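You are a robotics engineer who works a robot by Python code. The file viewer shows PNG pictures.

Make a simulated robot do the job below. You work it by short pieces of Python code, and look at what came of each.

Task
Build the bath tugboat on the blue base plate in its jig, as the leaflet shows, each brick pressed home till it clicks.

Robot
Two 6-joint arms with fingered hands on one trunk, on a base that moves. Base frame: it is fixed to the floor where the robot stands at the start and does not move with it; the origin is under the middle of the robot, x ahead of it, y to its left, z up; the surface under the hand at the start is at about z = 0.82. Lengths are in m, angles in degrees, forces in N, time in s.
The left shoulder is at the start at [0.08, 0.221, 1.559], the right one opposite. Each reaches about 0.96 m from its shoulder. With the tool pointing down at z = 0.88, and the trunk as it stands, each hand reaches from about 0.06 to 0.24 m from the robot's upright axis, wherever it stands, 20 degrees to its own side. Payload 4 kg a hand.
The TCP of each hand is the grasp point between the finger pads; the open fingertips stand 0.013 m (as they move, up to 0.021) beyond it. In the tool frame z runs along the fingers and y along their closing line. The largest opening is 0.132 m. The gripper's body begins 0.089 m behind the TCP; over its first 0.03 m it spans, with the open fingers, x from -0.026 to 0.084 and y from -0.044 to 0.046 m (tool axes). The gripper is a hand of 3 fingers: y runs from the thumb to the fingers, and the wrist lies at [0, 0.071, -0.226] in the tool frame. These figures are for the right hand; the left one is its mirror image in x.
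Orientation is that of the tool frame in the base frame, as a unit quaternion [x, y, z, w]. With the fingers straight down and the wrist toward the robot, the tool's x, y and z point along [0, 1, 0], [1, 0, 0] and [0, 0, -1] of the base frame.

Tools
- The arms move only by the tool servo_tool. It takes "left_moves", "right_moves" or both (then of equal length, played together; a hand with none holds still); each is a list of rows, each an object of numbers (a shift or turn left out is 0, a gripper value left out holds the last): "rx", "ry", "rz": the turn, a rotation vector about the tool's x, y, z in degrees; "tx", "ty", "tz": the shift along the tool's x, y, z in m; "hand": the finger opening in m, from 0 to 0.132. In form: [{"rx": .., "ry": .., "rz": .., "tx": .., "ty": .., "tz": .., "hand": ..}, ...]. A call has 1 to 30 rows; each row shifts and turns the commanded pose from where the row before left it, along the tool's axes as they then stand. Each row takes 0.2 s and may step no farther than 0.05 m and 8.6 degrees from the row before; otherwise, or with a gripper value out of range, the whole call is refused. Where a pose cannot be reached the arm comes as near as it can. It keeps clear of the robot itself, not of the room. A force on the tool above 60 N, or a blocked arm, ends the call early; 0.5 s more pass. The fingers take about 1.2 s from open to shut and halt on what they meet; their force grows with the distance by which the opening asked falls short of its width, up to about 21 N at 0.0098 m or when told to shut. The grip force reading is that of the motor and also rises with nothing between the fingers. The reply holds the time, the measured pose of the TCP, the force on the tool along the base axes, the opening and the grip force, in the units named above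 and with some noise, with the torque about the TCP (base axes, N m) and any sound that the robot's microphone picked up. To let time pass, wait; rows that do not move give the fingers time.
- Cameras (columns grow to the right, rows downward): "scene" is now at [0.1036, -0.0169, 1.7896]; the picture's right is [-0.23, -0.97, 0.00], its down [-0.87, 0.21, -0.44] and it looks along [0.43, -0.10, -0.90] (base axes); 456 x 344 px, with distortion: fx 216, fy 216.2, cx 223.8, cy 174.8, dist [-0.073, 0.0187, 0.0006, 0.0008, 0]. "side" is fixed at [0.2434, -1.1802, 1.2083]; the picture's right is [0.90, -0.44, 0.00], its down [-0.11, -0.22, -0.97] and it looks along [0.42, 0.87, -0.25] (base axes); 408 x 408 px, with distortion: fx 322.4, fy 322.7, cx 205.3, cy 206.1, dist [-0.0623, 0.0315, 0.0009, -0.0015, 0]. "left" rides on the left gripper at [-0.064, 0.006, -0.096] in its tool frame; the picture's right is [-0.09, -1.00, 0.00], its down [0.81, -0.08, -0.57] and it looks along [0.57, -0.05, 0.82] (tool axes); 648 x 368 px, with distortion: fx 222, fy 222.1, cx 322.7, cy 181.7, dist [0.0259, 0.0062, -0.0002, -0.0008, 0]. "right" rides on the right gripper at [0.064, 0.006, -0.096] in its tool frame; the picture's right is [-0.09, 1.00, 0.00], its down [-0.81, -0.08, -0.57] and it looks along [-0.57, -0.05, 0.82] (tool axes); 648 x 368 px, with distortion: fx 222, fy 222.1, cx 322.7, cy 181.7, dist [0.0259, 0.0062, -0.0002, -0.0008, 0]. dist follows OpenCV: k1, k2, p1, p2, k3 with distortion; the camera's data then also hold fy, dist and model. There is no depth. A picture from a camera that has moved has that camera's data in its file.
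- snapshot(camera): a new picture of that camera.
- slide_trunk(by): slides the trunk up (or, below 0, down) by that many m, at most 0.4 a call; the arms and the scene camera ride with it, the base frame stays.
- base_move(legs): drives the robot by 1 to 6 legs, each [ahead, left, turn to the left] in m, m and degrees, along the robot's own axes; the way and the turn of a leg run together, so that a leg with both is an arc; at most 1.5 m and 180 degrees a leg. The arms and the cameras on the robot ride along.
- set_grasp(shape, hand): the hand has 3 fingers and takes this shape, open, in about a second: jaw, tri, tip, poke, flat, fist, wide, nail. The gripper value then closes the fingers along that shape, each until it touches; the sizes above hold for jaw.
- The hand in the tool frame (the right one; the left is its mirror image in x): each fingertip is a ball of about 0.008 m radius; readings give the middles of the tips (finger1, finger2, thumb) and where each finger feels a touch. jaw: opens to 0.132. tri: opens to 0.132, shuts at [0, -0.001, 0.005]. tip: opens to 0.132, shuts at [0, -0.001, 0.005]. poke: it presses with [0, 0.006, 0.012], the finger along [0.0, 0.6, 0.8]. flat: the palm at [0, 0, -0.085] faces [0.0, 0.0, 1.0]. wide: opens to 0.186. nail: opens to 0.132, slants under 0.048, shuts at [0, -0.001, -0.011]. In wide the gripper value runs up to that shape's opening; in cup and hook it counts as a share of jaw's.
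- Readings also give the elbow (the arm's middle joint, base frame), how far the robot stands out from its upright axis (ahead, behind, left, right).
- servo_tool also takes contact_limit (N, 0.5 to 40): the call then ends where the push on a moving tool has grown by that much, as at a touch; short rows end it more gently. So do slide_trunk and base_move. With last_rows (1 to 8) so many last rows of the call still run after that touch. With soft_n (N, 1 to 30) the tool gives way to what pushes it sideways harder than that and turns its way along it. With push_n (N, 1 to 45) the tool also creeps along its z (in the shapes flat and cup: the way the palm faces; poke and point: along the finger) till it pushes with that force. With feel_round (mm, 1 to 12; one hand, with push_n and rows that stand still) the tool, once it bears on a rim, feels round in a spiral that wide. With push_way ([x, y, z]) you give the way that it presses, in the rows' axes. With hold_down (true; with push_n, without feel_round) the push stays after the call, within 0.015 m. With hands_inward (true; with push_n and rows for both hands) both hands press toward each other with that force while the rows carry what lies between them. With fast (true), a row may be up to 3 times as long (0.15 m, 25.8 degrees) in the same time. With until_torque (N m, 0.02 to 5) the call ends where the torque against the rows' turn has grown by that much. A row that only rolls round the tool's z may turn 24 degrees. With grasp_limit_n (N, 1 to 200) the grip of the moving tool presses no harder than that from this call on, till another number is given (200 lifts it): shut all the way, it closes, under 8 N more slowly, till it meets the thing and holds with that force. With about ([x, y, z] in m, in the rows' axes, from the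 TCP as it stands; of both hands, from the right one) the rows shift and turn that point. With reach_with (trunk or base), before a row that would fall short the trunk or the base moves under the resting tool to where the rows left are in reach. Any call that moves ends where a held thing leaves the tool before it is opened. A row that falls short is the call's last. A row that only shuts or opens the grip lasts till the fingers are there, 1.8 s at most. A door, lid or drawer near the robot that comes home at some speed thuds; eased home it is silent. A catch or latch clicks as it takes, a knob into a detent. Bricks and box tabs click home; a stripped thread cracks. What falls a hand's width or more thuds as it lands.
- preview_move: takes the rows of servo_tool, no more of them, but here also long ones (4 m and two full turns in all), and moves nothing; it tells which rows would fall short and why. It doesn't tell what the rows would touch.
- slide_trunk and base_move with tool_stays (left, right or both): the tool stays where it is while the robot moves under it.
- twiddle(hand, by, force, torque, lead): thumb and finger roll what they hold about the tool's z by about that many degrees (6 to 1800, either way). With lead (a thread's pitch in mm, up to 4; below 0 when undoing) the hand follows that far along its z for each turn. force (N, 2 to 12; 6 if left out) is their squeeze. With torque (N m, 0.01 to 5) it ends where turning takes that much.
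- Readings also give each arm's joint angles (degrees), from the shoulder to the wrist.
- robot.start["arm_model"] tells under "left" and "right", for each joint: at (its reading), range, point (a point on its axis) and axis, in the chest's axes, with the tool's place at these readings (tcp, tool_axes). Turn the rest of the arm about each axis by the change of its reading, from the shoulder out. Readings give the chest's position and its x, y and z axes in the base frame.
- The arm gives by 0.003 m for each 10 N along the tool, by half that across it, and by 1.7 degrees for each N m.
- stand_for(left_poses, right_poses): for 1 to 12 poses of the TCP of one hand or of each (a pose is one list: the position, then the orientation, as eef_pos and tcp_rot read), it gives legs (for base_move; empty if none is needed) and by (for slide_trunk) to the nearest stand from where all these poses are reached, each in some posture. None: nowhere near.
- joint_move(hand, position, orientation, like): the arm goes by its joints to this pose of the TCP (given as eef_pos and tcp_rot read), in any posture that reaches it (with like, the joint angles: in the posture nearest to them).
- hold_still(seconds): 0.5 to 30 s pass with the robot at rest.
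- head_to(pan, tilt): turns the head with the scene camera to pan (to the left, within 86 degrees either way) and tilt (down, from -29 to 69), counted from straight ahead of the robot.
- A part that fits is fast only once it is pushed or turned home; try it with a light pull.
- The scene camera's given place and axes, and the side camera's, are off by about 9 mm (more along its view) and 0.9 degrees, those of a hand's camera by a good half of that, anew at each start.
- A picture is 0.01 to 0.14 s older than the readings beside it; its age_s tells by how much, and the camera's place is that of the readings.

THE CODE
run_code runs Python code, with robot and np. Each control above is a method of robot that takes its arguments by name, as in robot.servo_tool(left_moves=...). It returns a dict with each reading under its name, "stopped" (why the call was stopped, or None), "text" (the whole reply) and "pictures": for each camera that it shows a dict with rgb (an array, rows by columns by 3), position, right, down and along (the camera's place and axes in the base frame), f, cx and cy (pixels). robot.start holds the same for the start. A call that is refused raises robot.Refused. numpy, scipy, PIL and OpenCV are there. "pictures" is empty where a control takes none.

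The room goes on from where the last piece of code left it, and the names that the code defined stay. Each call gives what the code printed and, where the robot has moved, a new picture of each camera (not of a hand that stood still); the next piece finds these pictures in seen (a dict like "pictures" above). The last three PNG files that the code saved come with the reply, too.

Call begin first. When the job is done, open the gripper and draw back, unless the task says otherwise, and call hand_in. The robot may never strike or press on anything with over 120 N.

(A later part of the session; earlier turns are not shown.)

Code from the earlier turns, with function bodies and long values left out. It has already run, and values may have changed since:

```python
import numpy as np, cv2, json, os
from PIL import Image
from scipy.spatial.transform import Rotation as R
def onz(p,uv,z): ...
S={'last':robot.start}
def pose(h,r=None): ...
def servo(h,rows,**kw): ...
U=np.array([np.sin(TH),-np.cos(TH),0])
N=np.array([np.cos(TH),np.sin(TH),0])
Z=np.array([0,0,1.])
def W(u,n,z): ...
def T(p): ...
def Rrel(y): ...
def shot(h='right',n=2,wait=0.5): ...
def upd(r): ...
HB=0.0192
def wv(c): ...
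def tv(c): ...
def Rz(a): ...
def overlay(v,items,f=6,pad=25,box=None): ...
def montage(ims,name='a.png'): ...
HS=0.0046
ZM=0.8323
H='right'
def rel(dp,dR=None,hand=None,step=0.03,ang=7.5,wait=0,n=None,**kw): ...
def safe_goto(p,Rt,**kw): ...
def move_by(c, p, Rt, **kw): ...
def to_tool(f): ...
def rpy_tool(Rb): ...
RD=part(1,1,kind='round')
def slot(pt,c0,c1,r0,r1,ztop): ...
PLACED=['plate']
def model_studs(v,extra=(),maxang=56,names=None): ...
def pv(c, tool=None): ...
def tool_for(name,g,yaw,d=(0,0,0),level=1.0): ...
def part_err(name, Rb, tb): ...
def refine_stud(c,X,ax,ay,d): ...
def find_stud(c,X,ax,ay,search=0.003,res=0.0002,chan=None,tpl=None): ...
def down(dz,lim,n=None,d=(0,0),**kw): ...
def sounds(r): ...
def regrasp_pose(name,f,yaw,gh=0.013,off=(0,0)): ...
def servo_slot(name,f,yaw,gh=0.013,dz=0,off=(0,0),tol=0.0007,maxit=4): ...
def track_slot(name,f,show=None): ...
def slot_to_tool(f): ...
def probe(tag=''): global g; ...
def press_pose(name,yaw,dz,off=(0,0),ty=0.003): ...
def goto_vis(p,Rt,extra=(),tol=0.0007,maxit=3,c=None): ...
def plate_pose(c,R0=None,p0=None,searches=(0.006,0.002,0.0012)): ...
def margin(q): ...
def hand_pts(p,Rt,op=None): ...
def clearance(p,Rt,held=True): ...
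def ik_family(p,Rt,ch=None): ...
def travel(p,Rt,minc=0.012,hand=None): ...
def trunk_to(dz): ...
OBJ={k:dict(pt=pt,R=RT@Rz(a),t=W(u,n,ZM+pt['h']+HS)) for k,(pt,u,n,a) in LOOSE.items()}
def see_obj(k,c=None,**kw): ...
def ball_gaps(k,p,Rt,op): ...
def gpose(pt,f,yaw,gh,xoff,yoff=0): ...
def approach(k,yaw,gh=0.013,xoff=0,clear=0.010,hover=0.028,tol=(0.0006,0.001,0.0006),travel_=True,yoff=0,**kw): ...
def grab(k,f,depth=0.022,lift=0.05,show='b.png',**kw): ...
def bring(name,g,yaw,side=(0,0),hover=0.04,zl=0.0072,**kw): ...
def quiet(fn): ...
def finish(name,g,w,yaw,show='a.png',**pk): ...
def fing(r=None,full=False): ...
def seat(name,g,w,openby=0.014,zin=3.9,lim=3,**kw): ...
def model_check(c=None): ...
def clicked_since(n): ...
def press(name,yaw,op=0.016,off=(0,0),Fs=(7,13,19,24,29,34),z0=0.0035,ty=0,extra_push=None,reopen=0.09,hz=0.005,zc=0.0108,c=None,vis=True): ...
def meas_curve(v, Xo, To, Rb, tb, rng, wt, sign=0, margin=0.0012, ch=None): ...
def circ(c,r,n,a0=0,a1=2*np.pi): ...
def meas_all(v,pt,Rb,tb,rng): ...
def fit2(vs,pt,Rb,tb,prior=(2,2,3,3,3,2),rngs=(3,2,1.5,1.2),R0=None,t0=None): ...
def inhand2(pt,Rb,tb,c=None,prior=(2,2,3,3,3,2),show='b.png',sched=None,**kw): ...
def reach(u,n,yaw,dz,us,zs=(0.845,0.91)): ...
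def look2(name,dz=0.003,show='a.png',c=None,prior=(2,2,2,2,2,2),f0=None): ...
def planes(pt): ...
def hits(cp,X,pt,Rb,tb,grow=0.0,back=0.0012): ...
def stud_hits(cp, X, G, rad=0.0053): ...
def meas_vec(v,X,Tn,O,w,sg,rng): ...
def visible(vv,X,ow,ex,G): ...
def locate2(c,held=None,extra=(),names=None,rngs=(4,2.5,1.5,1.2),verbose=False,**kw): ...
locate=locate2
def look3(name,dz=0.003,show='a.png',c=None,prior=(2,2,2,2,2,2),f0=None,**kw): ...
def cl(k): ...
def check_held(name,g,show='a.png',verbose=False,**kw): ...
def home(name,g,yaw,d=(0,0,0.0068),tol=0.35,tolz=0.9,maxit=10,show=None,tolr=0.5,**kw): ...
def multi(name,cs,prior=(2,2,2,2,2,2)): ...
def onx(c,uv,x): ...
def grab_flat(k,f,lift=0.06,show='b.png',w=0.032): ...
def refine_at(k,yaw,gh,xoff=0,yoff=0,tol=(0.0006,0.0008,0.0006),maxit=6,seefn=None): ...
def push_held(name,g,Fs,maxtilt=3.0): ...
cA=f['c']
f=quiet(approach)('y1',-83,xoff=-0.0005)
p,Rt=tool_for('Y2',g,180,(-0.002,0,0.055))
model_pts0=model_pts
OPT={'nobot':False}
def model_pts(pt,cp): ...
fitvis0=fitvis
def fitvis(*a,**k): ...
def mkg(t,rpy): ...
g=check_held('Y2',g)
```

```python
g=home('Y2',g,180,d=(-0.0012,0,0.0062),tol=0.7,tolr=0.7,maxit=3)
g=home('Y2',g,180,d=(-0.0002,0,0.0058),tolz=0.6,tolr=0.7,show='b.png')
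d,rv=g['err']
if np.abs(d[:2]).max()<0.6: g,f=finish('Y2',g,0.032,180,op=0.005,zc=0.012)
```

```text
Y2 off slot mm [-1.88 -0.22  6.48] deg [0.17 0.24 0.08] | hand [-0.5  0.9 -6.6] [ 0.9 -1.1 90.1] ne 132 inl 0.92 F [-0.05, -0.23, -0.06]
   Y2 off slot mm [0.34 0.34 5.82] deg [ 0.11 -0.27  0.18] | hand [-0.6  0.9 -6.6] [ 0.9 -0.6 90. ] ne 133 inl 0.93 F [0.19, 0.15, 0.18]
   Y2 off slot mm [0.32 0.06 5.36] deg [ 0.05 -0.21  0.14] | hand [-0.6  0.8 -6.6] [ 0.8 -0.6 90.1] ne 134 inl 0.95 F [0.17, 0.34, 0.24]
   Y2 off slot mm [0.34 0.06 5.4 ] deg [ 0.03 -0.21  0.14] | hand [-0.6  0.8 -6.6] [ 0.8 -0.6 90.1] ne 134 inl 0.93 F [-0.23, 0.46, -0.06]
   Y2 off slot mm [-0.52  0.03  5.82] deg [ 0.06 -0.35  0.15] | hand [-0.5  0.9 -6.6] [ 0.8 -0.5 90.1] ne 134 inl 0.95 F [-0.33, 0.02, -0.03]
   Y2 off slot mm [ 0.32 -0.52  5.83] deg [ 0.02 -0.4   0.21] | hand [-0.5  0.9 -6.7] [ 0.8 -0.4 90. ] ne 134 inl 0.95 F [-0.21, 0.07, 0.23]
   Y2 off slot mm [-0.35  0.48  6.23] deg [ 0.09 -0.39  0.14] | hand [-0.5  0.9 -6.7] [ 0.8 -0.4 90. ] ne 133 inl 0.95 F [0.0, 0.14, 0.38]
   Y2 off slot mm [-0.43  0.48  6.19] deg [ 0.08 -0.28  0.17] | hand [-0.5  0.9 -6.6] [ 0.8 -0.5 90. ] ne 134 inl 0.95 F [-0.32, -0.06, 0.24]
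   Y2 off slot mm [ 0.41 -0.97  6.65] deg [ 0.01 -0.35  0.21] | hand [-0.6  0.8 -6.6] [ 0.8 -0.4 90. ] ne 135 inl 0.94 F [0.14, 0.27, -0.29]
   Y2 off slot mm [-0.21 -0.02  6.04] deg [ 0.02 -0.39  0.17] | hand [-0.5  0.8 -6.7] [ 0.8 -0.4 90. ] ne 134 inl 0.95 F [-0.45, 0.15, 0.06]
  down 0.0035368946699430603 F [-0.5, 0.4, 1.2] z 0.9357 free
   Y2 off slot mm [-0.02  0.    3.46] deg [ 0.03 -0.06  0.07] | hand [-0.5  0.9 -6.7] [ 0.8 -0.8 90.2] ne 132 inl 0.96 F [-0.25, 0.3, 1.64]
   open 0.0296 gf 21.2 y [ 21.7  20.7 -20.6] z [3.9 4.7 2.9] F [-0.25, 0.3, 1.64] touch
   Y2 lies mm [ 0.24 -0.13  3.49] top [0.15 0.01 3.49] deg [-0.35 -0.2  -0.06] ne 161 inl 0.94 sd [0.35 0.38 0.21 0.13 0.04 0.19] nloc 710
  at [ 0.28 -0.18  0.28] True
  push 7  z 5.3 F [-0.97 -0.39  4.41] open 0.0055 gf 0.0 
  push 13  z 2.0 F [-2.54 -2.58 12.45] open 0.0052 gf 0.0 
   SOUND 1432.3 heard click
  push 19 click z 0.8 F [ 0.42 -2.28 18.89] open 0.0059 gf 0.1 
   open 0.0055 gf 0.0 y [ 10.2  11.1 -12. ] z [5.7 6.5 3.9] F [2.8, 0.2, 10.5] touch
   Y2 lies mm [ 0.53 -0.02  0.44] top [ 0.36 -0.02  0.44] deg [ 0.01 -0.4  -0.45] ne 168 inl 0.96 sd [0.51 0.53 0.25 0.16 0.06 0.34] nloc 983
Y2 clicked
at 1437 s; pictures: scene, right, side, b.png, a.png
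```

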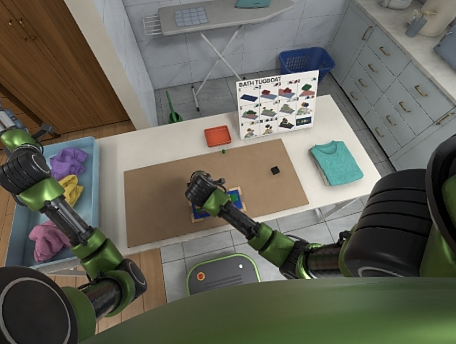

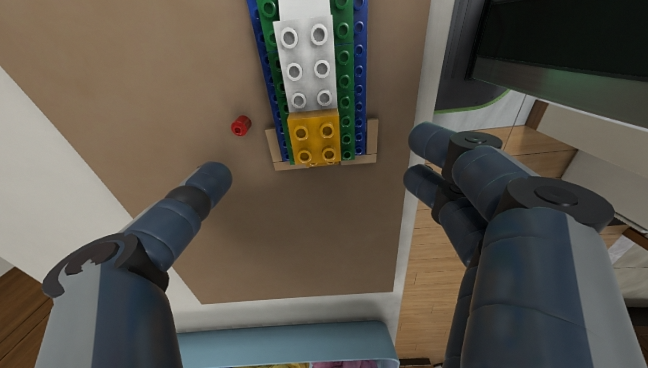

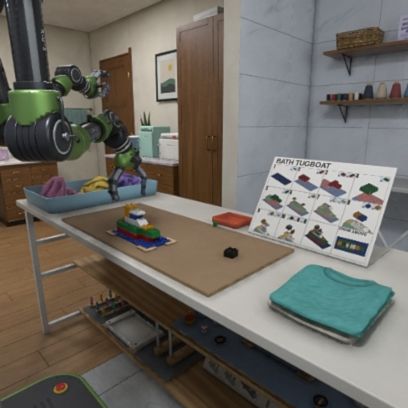

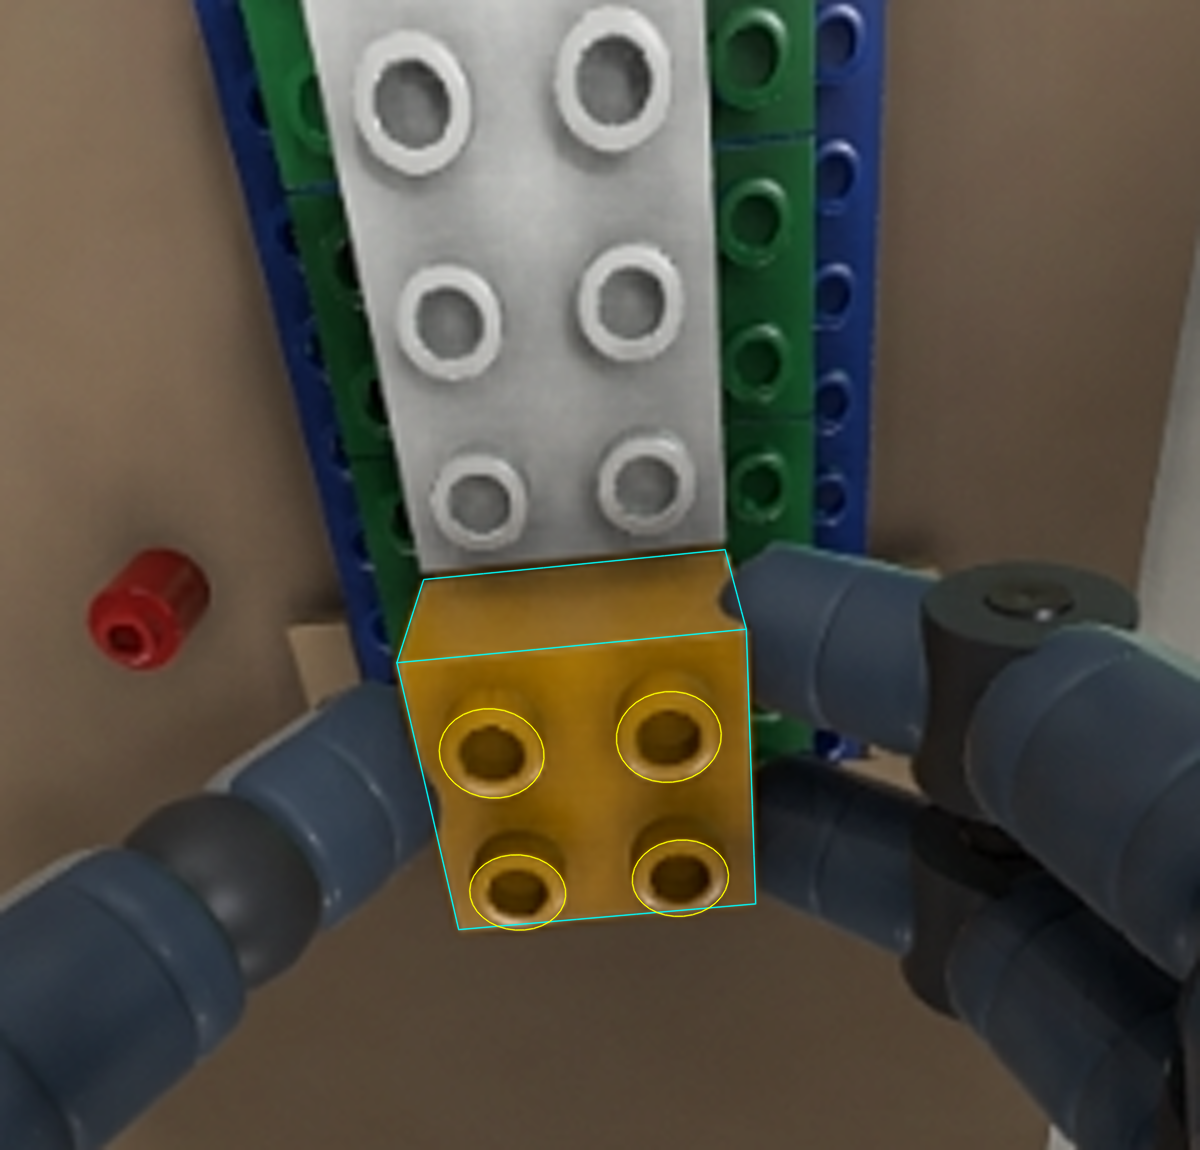

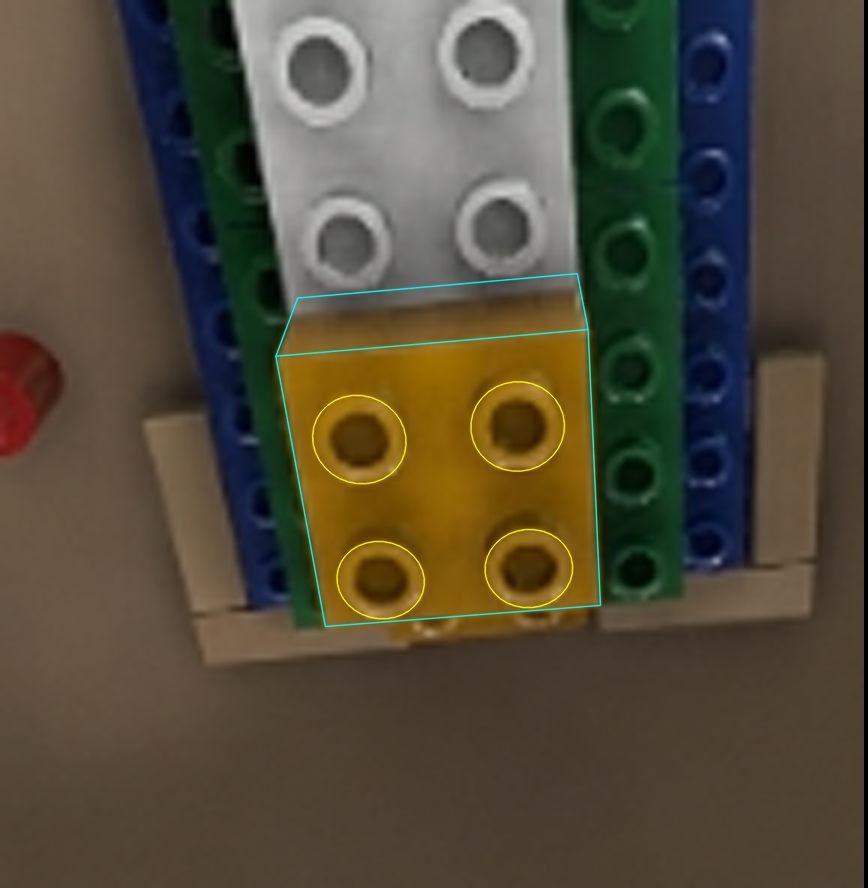

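```python
OPT['want']=False
cA=f['c']
safe_goto(W(0.33,0.52,1.0),Rrel(170))
ims=[]
for sh in ('tip','tri','nail','poke','jaw'):
    upd(robot.set_grasp(shape=sh,hand='right'))
    for op in ((0.03,0.015,0.006) if sh not in('poke',) else (None,)):
        if op is not None: servo(H,[{'hand':op},{},{}])
        r=S['last'];print(sh,op,r['right_opening'],(np.array(r['right_fingertips'])*1000).round(1).tolist())
        if op in (0.015,None): ims.append(shot(n=1,wait=0)['rgb'][60:300,130:560])
Image.fromarray(np.vstack([np.hstack(ims[:3]),np.hstack(ims[3:]+[ims[0]*0])])).save('a.png')
us=0.4865
for y in (-119,-90,-75,-61,-45,180,119): print(y,[(dz,reach(0.311,0.414,y,dz,us,(0.94,0.99))) for dz in (0.02,-0.05)])
```

```text
tip 0.03 0.0294 [[12.6, 23.1, 4.1], [-12.4, 23.4, 5.6], [-0.1, -23.6, 4.1]]
tip 0.015 0.0157 [[11.7, 14.7, 4.9], [-11.7, 15.2, 4.3], [-0.2, -15.5, 2.9]]
tip 0.006 0.0062 [[11.6, 10.7, 4.9], [-12.3, 11.5, 4.4], [0.5, -11.9, 3.1]]
tri 0.03 0.0306 [[11.0, 22.6, 6.7], [-12.0, 23.4, 5.3], [0.5, -24.1, 4.1]]
tri 0.015 0.0166 [[12.8, 15.3, 4.4], [-11.9, 16.3, 5.4], [0.1, -17.1, 4.2]]
tri 0.006 0.006 [[12.4, 11.0, 5.0], [-11.9, 9.6, 4.4], [0.0, -12.3, 4.0]]
nail 0.03 0.0296 [[12.2, 22.5, -11.8], [-12.0, 23.5, -11.4], [-0.4, -24.4, -10.4]]
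nail 0.015 0.0156 [[12.4, 15.5, -11.6], [-11.7, 16.5, -11.2], [0.3, -17.5, -12.0]]
nail 0.006 0.0062 [[11.6, 10.3, -10.8], [-12.1, 10.7, -10.8], [-0.3, -12.2, -12.0]]
poke None 0.0 [[12.1, 12.4, -20.4], [-11.3, 11.7, -21.7], [-0.3, 26.3, -11.5]]
jaw 0.03 0.0285 [[11.4, 21.3, 5.2], [-12.2, 22.3, 4.8], [-0.3, -23.2, 3.8]]
jaw 0.015 0.0145 [[12.0, 15.2, 4.8], [-11.7, 15.2, 4.8], [0.0, -14.9, 4.6]]
jaw 0.006 0.0061 [[11.9, 11.4, 4.9], [-12.0, 11.5, 5.3], [0.4, -11.6, 3.8]]
-119 [(0.02, (32, -21)), (-0.05, (21, -21))]
-90 [(0.02, (29, -17)), (-0.05, (20, -17))]
-75 [(0.02, (20, -17)), (-0.05, (11, -17))]
-61 [(0.02, (11, -17)), (-0.05, (2, -17))]
-45 [(0.02, (2, -18)), (-0.05, (-1, -19))]
180 [(0.02, (29, -33)), (-0.05, (21, -33))]
119 [(0.02, (13, -38)), (-0.05, (4, -38))]
at 1464 s; pictures: scene, right, side, a.png
```

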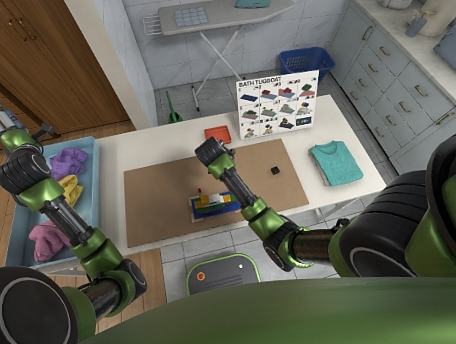

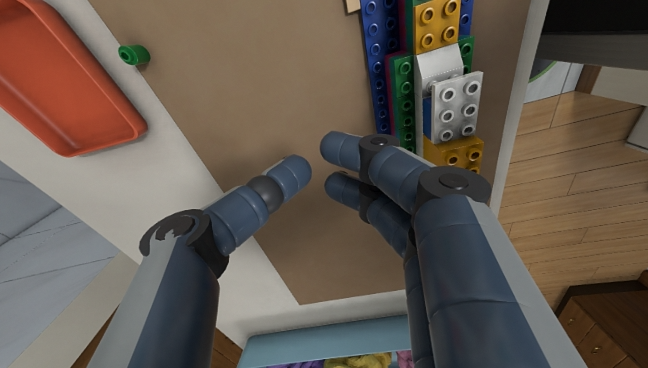

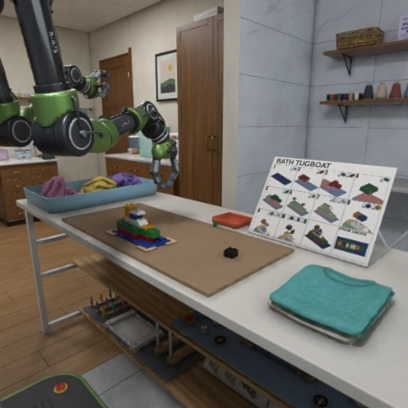

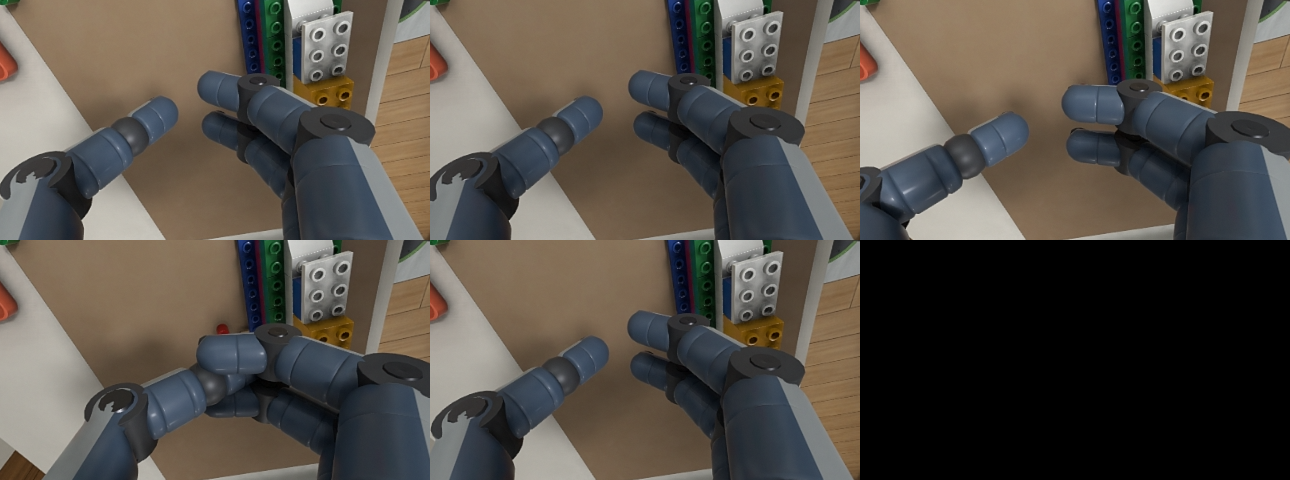

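```python
for us in (0.4865,0.42,0.36,0.30):
    print(us,'slot',[(y,reach(0.311,0.414,y,0.02,us,(0.94,0.99))[0]) for y in (-119,-90,-61,-50,180)],'rr',[(y,reach(0.2545,0.4976,y,0.02,us)[0]) for y in (-119,-90,-70)],'rg',[(dz,y,reach(0.413,0.68,y,dz,us)[0]) for dz in (-0.1,-0.15) for y in (-119,-90,120,150)])
servo(H,[{'hand':0.05},{}]);fing()
c=shot();v=wv(c);o=OBJ['rg'];montage([overlay(v,[(o['pt'],o['R'],o['t'])],6,60)],'a.png')
print('tray corners',T(onz(v,[(147,131),(70,156),(38,0)],0.85)))
```

```text
0.4865 slot [(-119, 32), (-90, 29), (-61, 11), (-50, 5), (180, 29)] rr [(-119, 28), (-90, 41), (-70, 33)] rg [(-0.1, -119, 36), (-0.1, -90, 14), (-0.1, 120, 29), (-0.1, 150, 38), (-0.15, -119, 35), (-0.15, -90, 20), (-0.15, 120, 28), (-0.15, 150, 35)]
0.42 slot [(-119, 29), (-90, 23), (-61, 5), (-50, -1), (180, 18)] rr [(-119, 34), (-90, 38), (-70, 27)] rg [(-0.1, -119, 35), (-0.1, -90, 8), (-0.1, 120, 35), (-0.1, 150, 31), (-0.15, -119, 31), (-0.15, -90, 17), (-0.15, 120, 31), (-0.15, 150, 28)]
0.36 slot [(-119, 29), (-90, 16), (-61, -1), (-50, -1), (180, 4)] rr [(-119, 39), (-90, 33), (-70, 21)] rg [(-0.1, -119, 31), (-0.1, -90, -1), (-0.1, 120, 37), (-0.1, 150, 24), (-0.15, -119, 29), (-0.15, -90, 14), (-0.15, 120, 34), (-0.15, 150, 22)]
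0.3 slot [(-119, 28), (-90, 10), (-61, -1), (-50, -1), (180, -1)] rr [(-119, 45), (-90, 28), (-70, 17)] rg [(-0.1, -119, 22), (-0.1, -90, -1), (-0.1, 120, 36), (-0.1, 150, 18), (-0.15, -119, 27), (-0.15, -90, 13), (-0.15, 120, 38), (-0.15, 150, 15)]
   open 0.0487 gf 0.0 y [ 33.1  32.9 -34.1] z [5.9 5.4 3.3] F [-0.23, 0.01, -0.09] 
tray corners [[0.3475 0.7159 0.85  ]
 [0.3436 0.8213 0.85  ]
 [0.4612 0.7172 0.85  ]]
at 1466 s; pictures: scene, right, side, a.png
```

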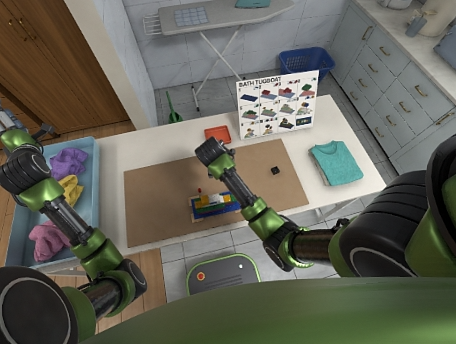

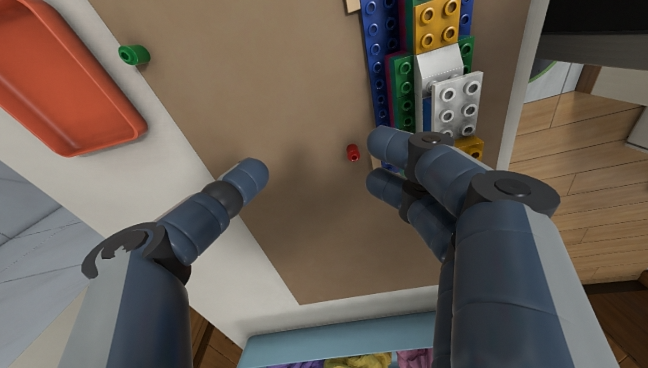

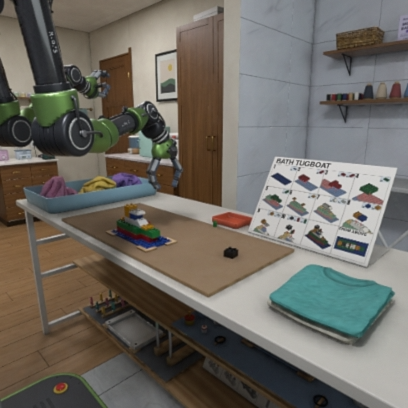

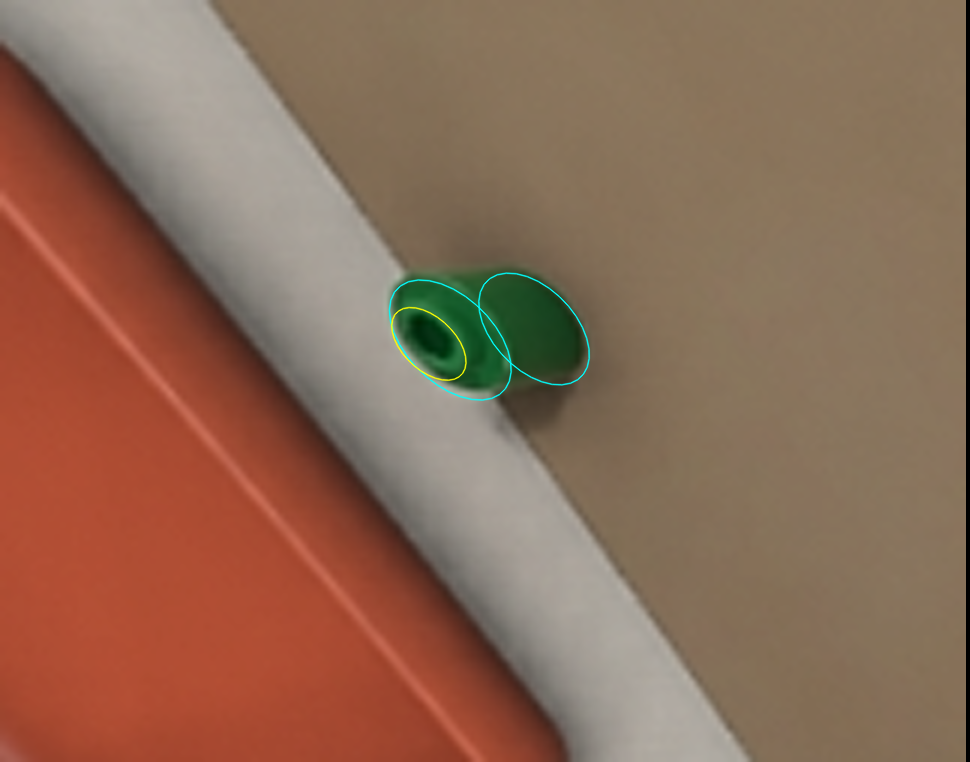

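```python
def see_round(k,c=None,rad=0.0016,show=None,zs=0.01):
    o=OBJ[k];c=c or shot();v=wv(c);best=None;t0=o['t'].copy();t0[2]=ZM+HB+HS
    for a in (-1,0,1):
        for b in (-1,0,1):
            try: f=fit2([v],o['pt'],o['R'],t0+(U*a+N*b)*rad,prior=(0.01,0.01,0.01,3,3,zs),rngs=(2.5,1.5,1.2))
            except Exception: continue
            sc=f['ne']*f['inl']
            if best is None or sc>best[0]: best=(sc,f)
    f=best[1];f['c']=c;o['t']=f['t'].copy();print('  see',T(f['t']),'ne',f['ne'],'inl',round(f['inl'],2),'re',round(f['re'],2))
    if show: montage([overlay(v,[(o['pt'],f['R'],f['t'])],8,40)],show)
    return f
trunk_to(-0.12)
travel(W(0.413,0.678,0.915),Rrel(-105),hand=0.03)
f=see_round('rg',rad=0.002)
p,Rt=gpose(RD,f,-105,0.0145,0,0.0025);move_by(f['c'],p+Z*0.026,Rt,hand=0.024,wait=1)
f=see_round('rg',show='a.png');print(to_tool(f)[1]*1000);fing()
```

```text
trunk [0.0887, -0.2536, 1.4416] None [0.3323 0.5193 1.0023]
  travel rows 44 clear 0.033 q [-0.6, 31.8, 0.0, 64.7, 38.3, -84.8, 106.2] err 0.0028
  see [0.4135 0.6805 0.8561] ne 76 inl 0.92 re 0.17
  see [0.4134 0.6797 0.8561] ne 66 inl 0.97 re 0.19
[ 1.0051  2.624  20.1633]
   open 0.0234 gf 0.1 y [ 20.6  20.3 -20.3] z [4.3 5.1 3.5] F [0.11, -0.23, -0.18]
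at 1481 s; pictures: scene, right, left, side, a.png
```

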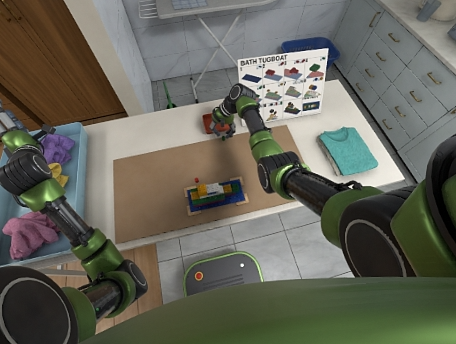

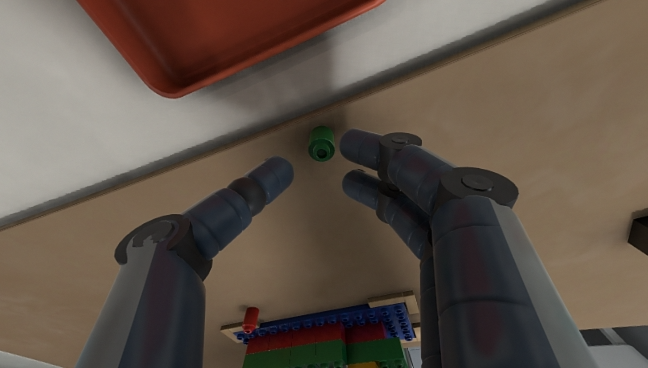

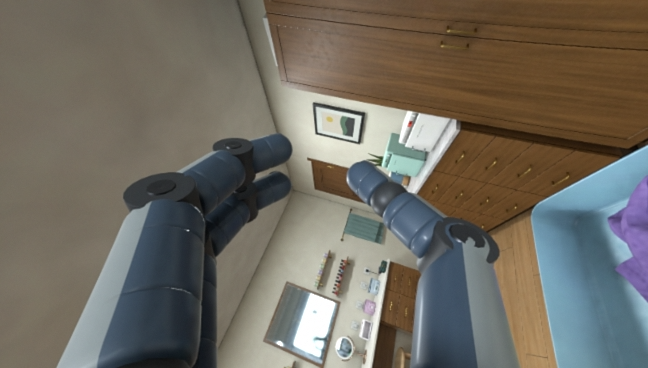

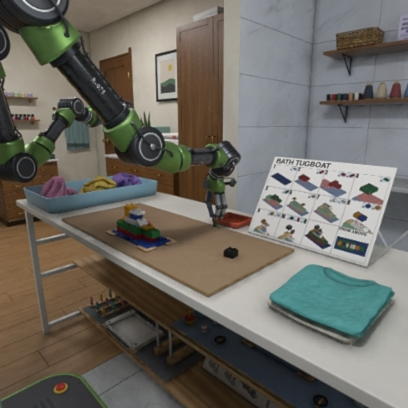

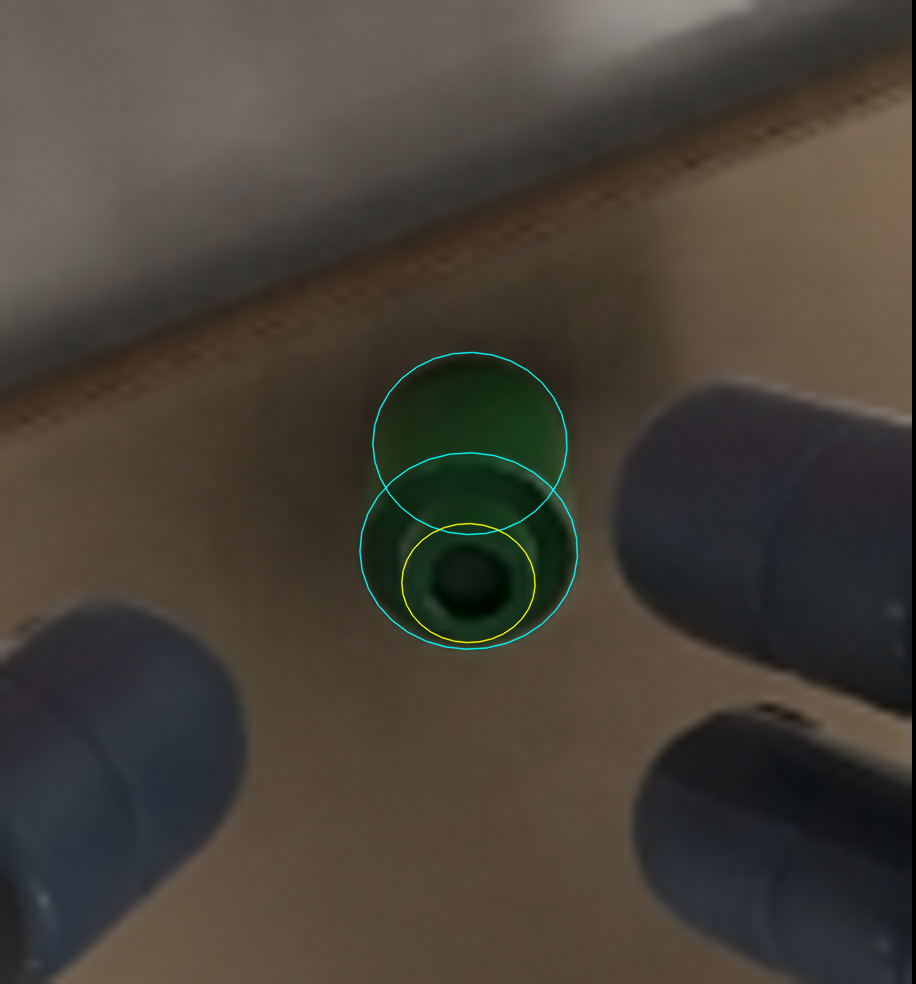

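```python
f=refine_at('rg',-105,0.0143,0,0.0025,tol=(0.0005,0.0006,0.0007),seefn=lambda:see_round('rg',rad=0.001))
Rb,tb=to_tool(f);print(tb*1000);ims=[overlay(tv(f['c']),[(RD,Rb,tb)],7,box=(255,110,385,220))]
servo(H,[{'hand':0.018},{'hand':0.014},{'hand':0.0105},{}],grasp_limit_n=200);fing(full=True)
c=shot(n=1);ims.append(overlay(tv(c),[(RD,Rb,tb)],7,box=(255,110,385,220)));montage(ims,'a.png')
```

```text
see [0.4135 0.6799 0.8561] ne 66 inl 0.94 re 0.23
  err mm [ 1.2   0.09 24.87] deg [-0.19  0.43 -0.07] F [0.28, 0.09, -0.03]
  see [0.4144 0.6808 0.8561] ne 67 inl 0.94 re 0.21
  err mm [0.19 0.87 1.63] deg [-0.21  0.42 -0.01] F [-0.19, -0.09, -0.33]
  see [0.414  0.6807 0.8561] ne 65 inl 0.94 re 0.26
  err mm [-1.28  0.45  0.92] deg [-0.2   0.41 -0.05] F [0.01, 0.33, -0.05]
  see [0.4146 0.6807 0.8561] ne 67 inl 0.93 re 0.22
  err mm [ 0.05 -0.33  0.55] deg [-0.22  0.38 -0.02] F [-0.06, 0.22, 0.06]
[ 0.0231  2.1496 -4.2582]
   open 0.0106 gf 3.3 y [  9.7  11.1 -11.1] z [4.  4.  2.7] F [-0.1, -0.04, 0.13] touch [[0.0062, 0.0076, 0.0038], [-0.0073, 0.0085, 0.0035], [-0.0001, -0.0043, 0.0033]]
at 1488 s; pictures: scene, right, side, a.png
```

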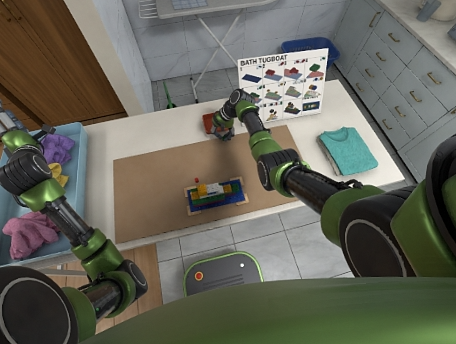

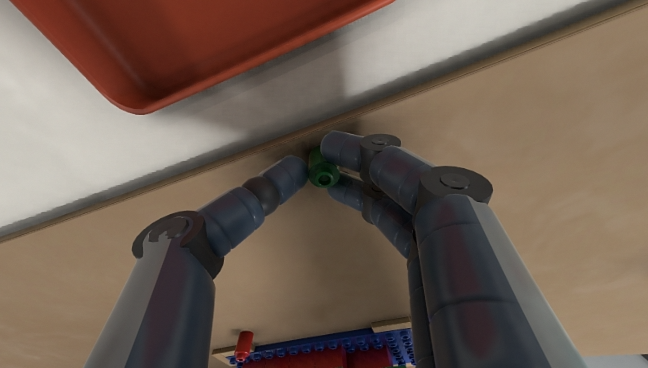

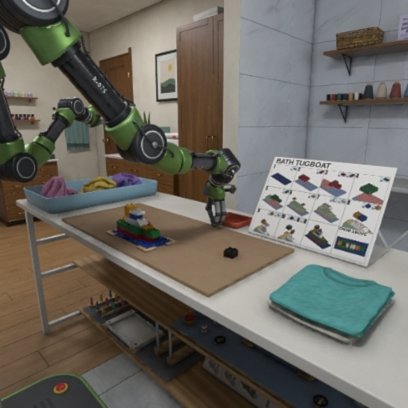

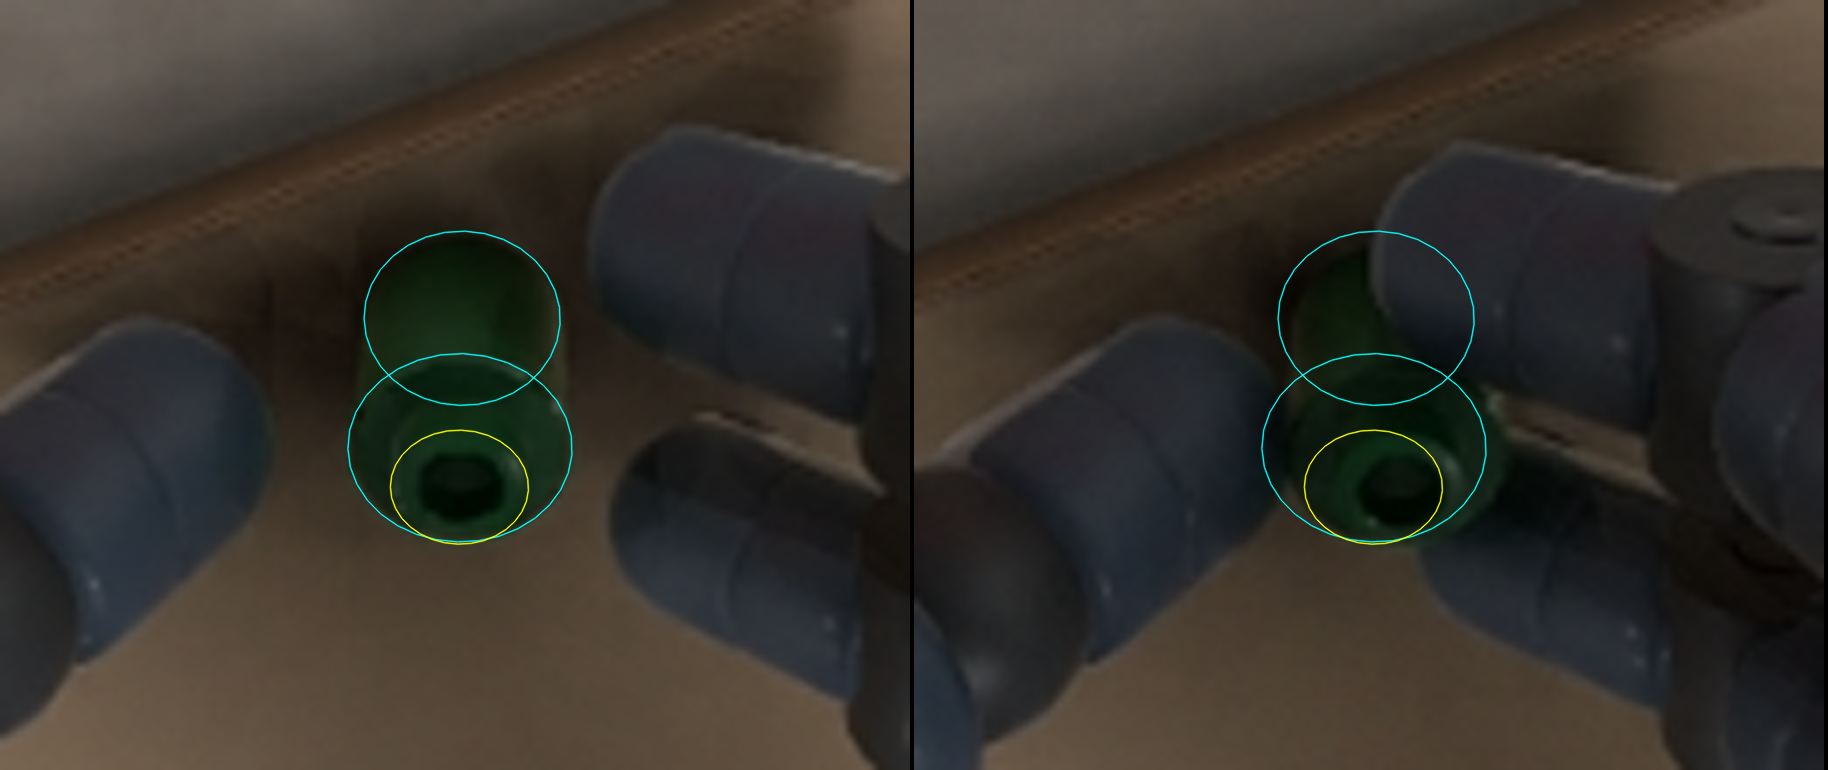

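```python
def round_inhand(g,show='b.png',c=None,prior=(3,3,0.01,2,2,2)):
    c=c or shot(n=3);v=tv(c);g=fit2([v],RD,g['R'],g['t'],prior,rngs=(2.5,1.5,1.2,1.2));g['c']=c
    ax=-g['R'][:,2];bot=g['t']+ax*(HS+HB)
    print('  inhand top',(g['t']*1000).round(2),'bottom',(bot*1000).round(2),'tilt',rpy_tool(g['R'])[:2],'ne',g['ne'],'inl',round(g['inl'],2),'sd',g['sd'].round(2))
    if show:
        x0,y0,x1,y1=280,120,370,205;raw=cv2.resize(np.clip((c['rgb'][y0:y1,x0:x1]/255.)**0.65*255,0,255).astype(np.uint8),None,fx=9,fy=9,interpolation=cv2.INTER_CUBIC)
        montage([raw,overlay(v,[(RD,g['R'],g['t'])],9,box=(x0,y0,x1,y1))],show)
    return g
g=dict(R=Rb,t=tb+[0,0.0016,0])
for op in (0.007,0.0035,0.0):
    servo(H,[{'hand':op},{},{}]);fing(full=True);g=round_inhand(g,show=None)
rel([0,0,-0.008],n=4);g=round_inhand(g);fing(full=True)
```

```text
open 0.0076 gf 2.7 y [  9.5  11.3 -11.7] z [5.6 5.6 2.8] F [-0.05, -0.2, 0.17] touch [[0.0077, 0.0062, 0.0051], [-0.0072, 0.0086, 0.0043], [-0.001, -0.0042, 0.0037]]
  inhand top [-0.64  3.97 -3.86] bottom [-0.89  2.96 19.91] tilt [ 2.44 -0.61] ne 36 inl 0.97 sd [0.6  0.81 0.01 0.7  0.14 1.02]
   open 0.0075 gf 5.9 y [  9.5  11.5 -10.4] z [5.6 5.1 1.8] F [0.14, 0.05, 0.55] touch [[0.0076, 0.0073, 0.0046], [-0.0074, 0.0084, 0.0038], [-0.0008, -0.0037, 0.0034]]
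  inhand top [-0.91  4.27 -3.55] bottom [-1.07  2.86 20.21] tilt [ 3.42 -0.37] ne 32 inl 0.94 sd [0.64 0.87 0.01 0.79 0.13 1.16]
   open 0.0071 gf 17.2 y [ 7.1 11.5 -8.4] z [4.2 5.1 2.3] F [0.39, 0.13, 0.84] touch [[0.0063, 0.0058, 0.0077], [-0.007, 0.0092, 0.0036], [-0.0016, -0.0027, 0.0033]]
  inhand top [-0.81  5.28 -3.55] bottom [-0.73  3.87 20.21] tilt [3.39 0.18] ne 7 inl 0.86 sd [2.08 2.27 0.01 1.17 0.75 1.62]
  inhand top [-1.31  6.58 -3.81] bottom [-1.46  5.21 19.95] tilt [ 3.3  -0.36] ne 5 inl 0.8 sd [2.92 2.81 0.01 1.19 0.54 1.62]
   open 0.0065 gf 20.9 y [ 4.4 11.7 -8.5] z [3.  5.  2.4] F [-0.21, 0.45, -0.34] touch [[0.0062, 0.0062, 0.0056], [-0.0081, 0.0097, 0.005], [-0.0007, -0.0024, 0.0027]]
at 1495 s; pictures: scene, right, side, b.png
```

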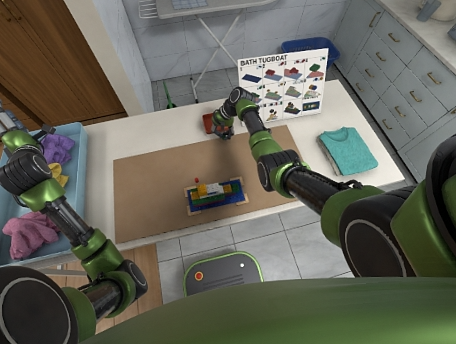

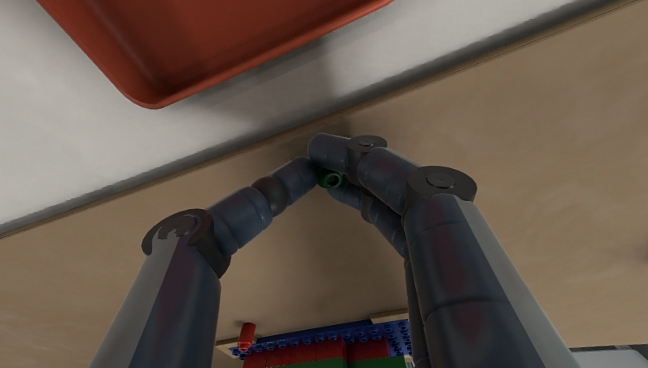

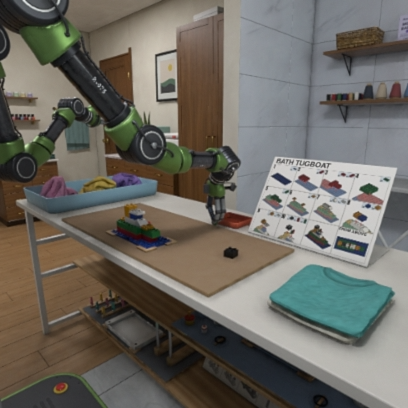

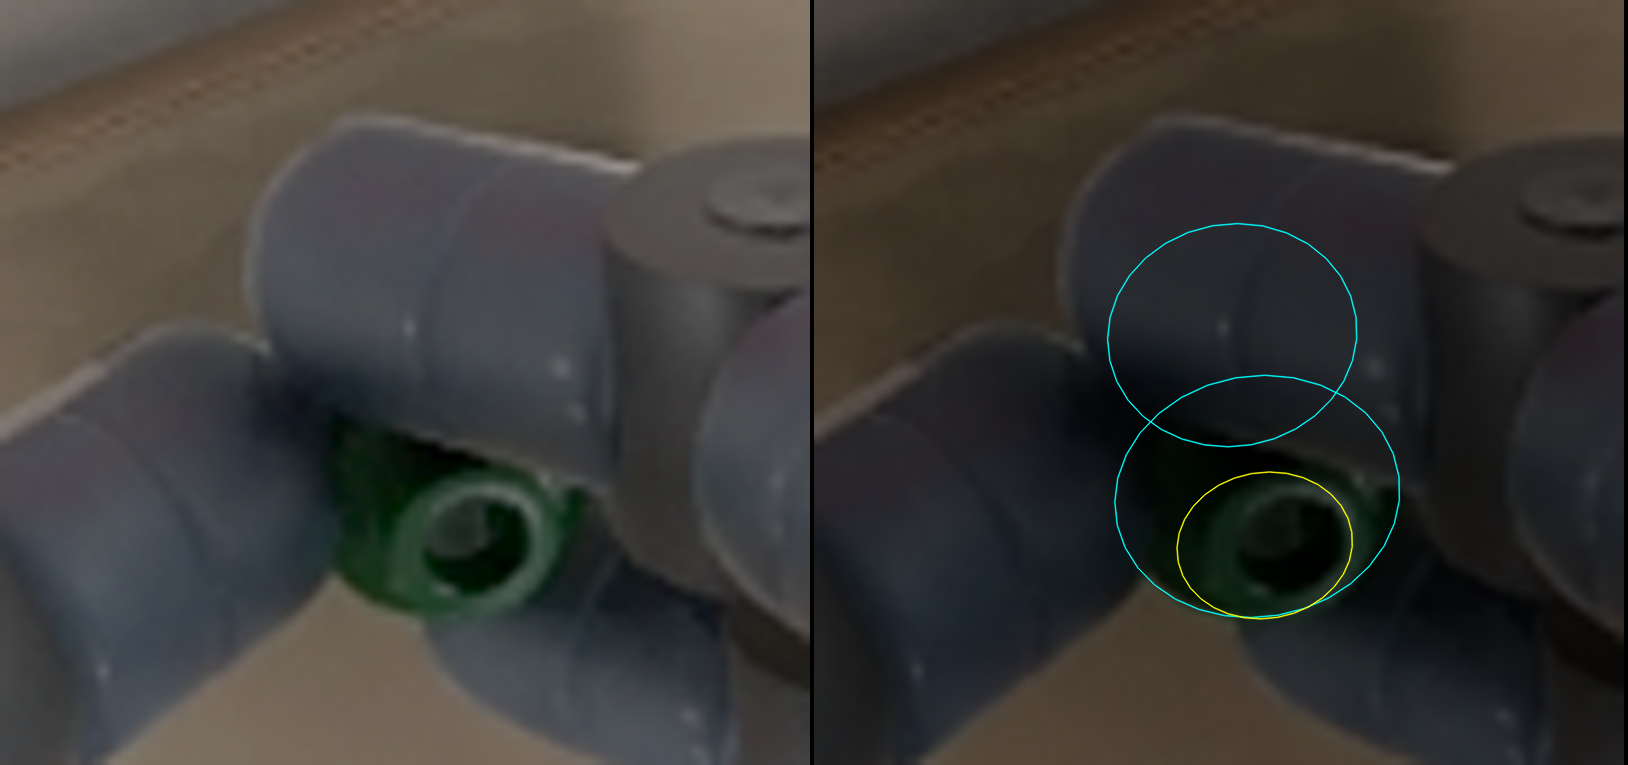

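```python
def crop(c,box=(280,120,370,205),f=6,gm=0.65):
    x0,y0,x1,y1=box;return cv2.resize(np.clip((c['rgb'][y0:y1,x0:x1]/255.)**gm*255,0,255).astype(np.uint8),None,fx=f,fy=f,interpolation=cv2.INTER_CUBIC)
ims=[]
r=rel([0,0,0.008],n=8,contact_limit=2);print(r['stopped'],(pose(H)[0][2]-ZM)*1000);ims.append(crop(shot(n=1)));fing(full=True)
for op in (0.005,0.009):
    servo(H,[{'hand':op},{},{}]);ims.append(crop(shot(n=1)));fing(full=True)
montage(ims,'a.png')
```

```text
None 19.69999999999994
   open 0.0065 gf 21.3 y [ 4.4 11.7 -8.5] z [3.  5.  2.4] F [-0.36, 0.04, 0.63] touch [[0.0065, 0.0065, 0.0064], [-0.0079, 0.0096, 0.0051], [-0.0022, -0.0028, 0.0025]]
   open 0.0065 gf 4.0 y [  6.5  12.5 -11.3] z [4.2 5.  2.7] F [0.03, 0.28, 0.53] touch [[0.0069, 0.005, 0.0058], [-0.0079, 0.011, 0.0049], None]
   open 0.0094 gf 0.1 y [ 13.7  13.5 -13.7] z [5.2 4.5 4.3] F [-0.1, -0.16, 0.24] touch [[0.006, 0.0074, 0.0051], None, [0.0004, -0.0051, 0.0053]]
at 1501 s; pictures: scene, right, side, a.png
```

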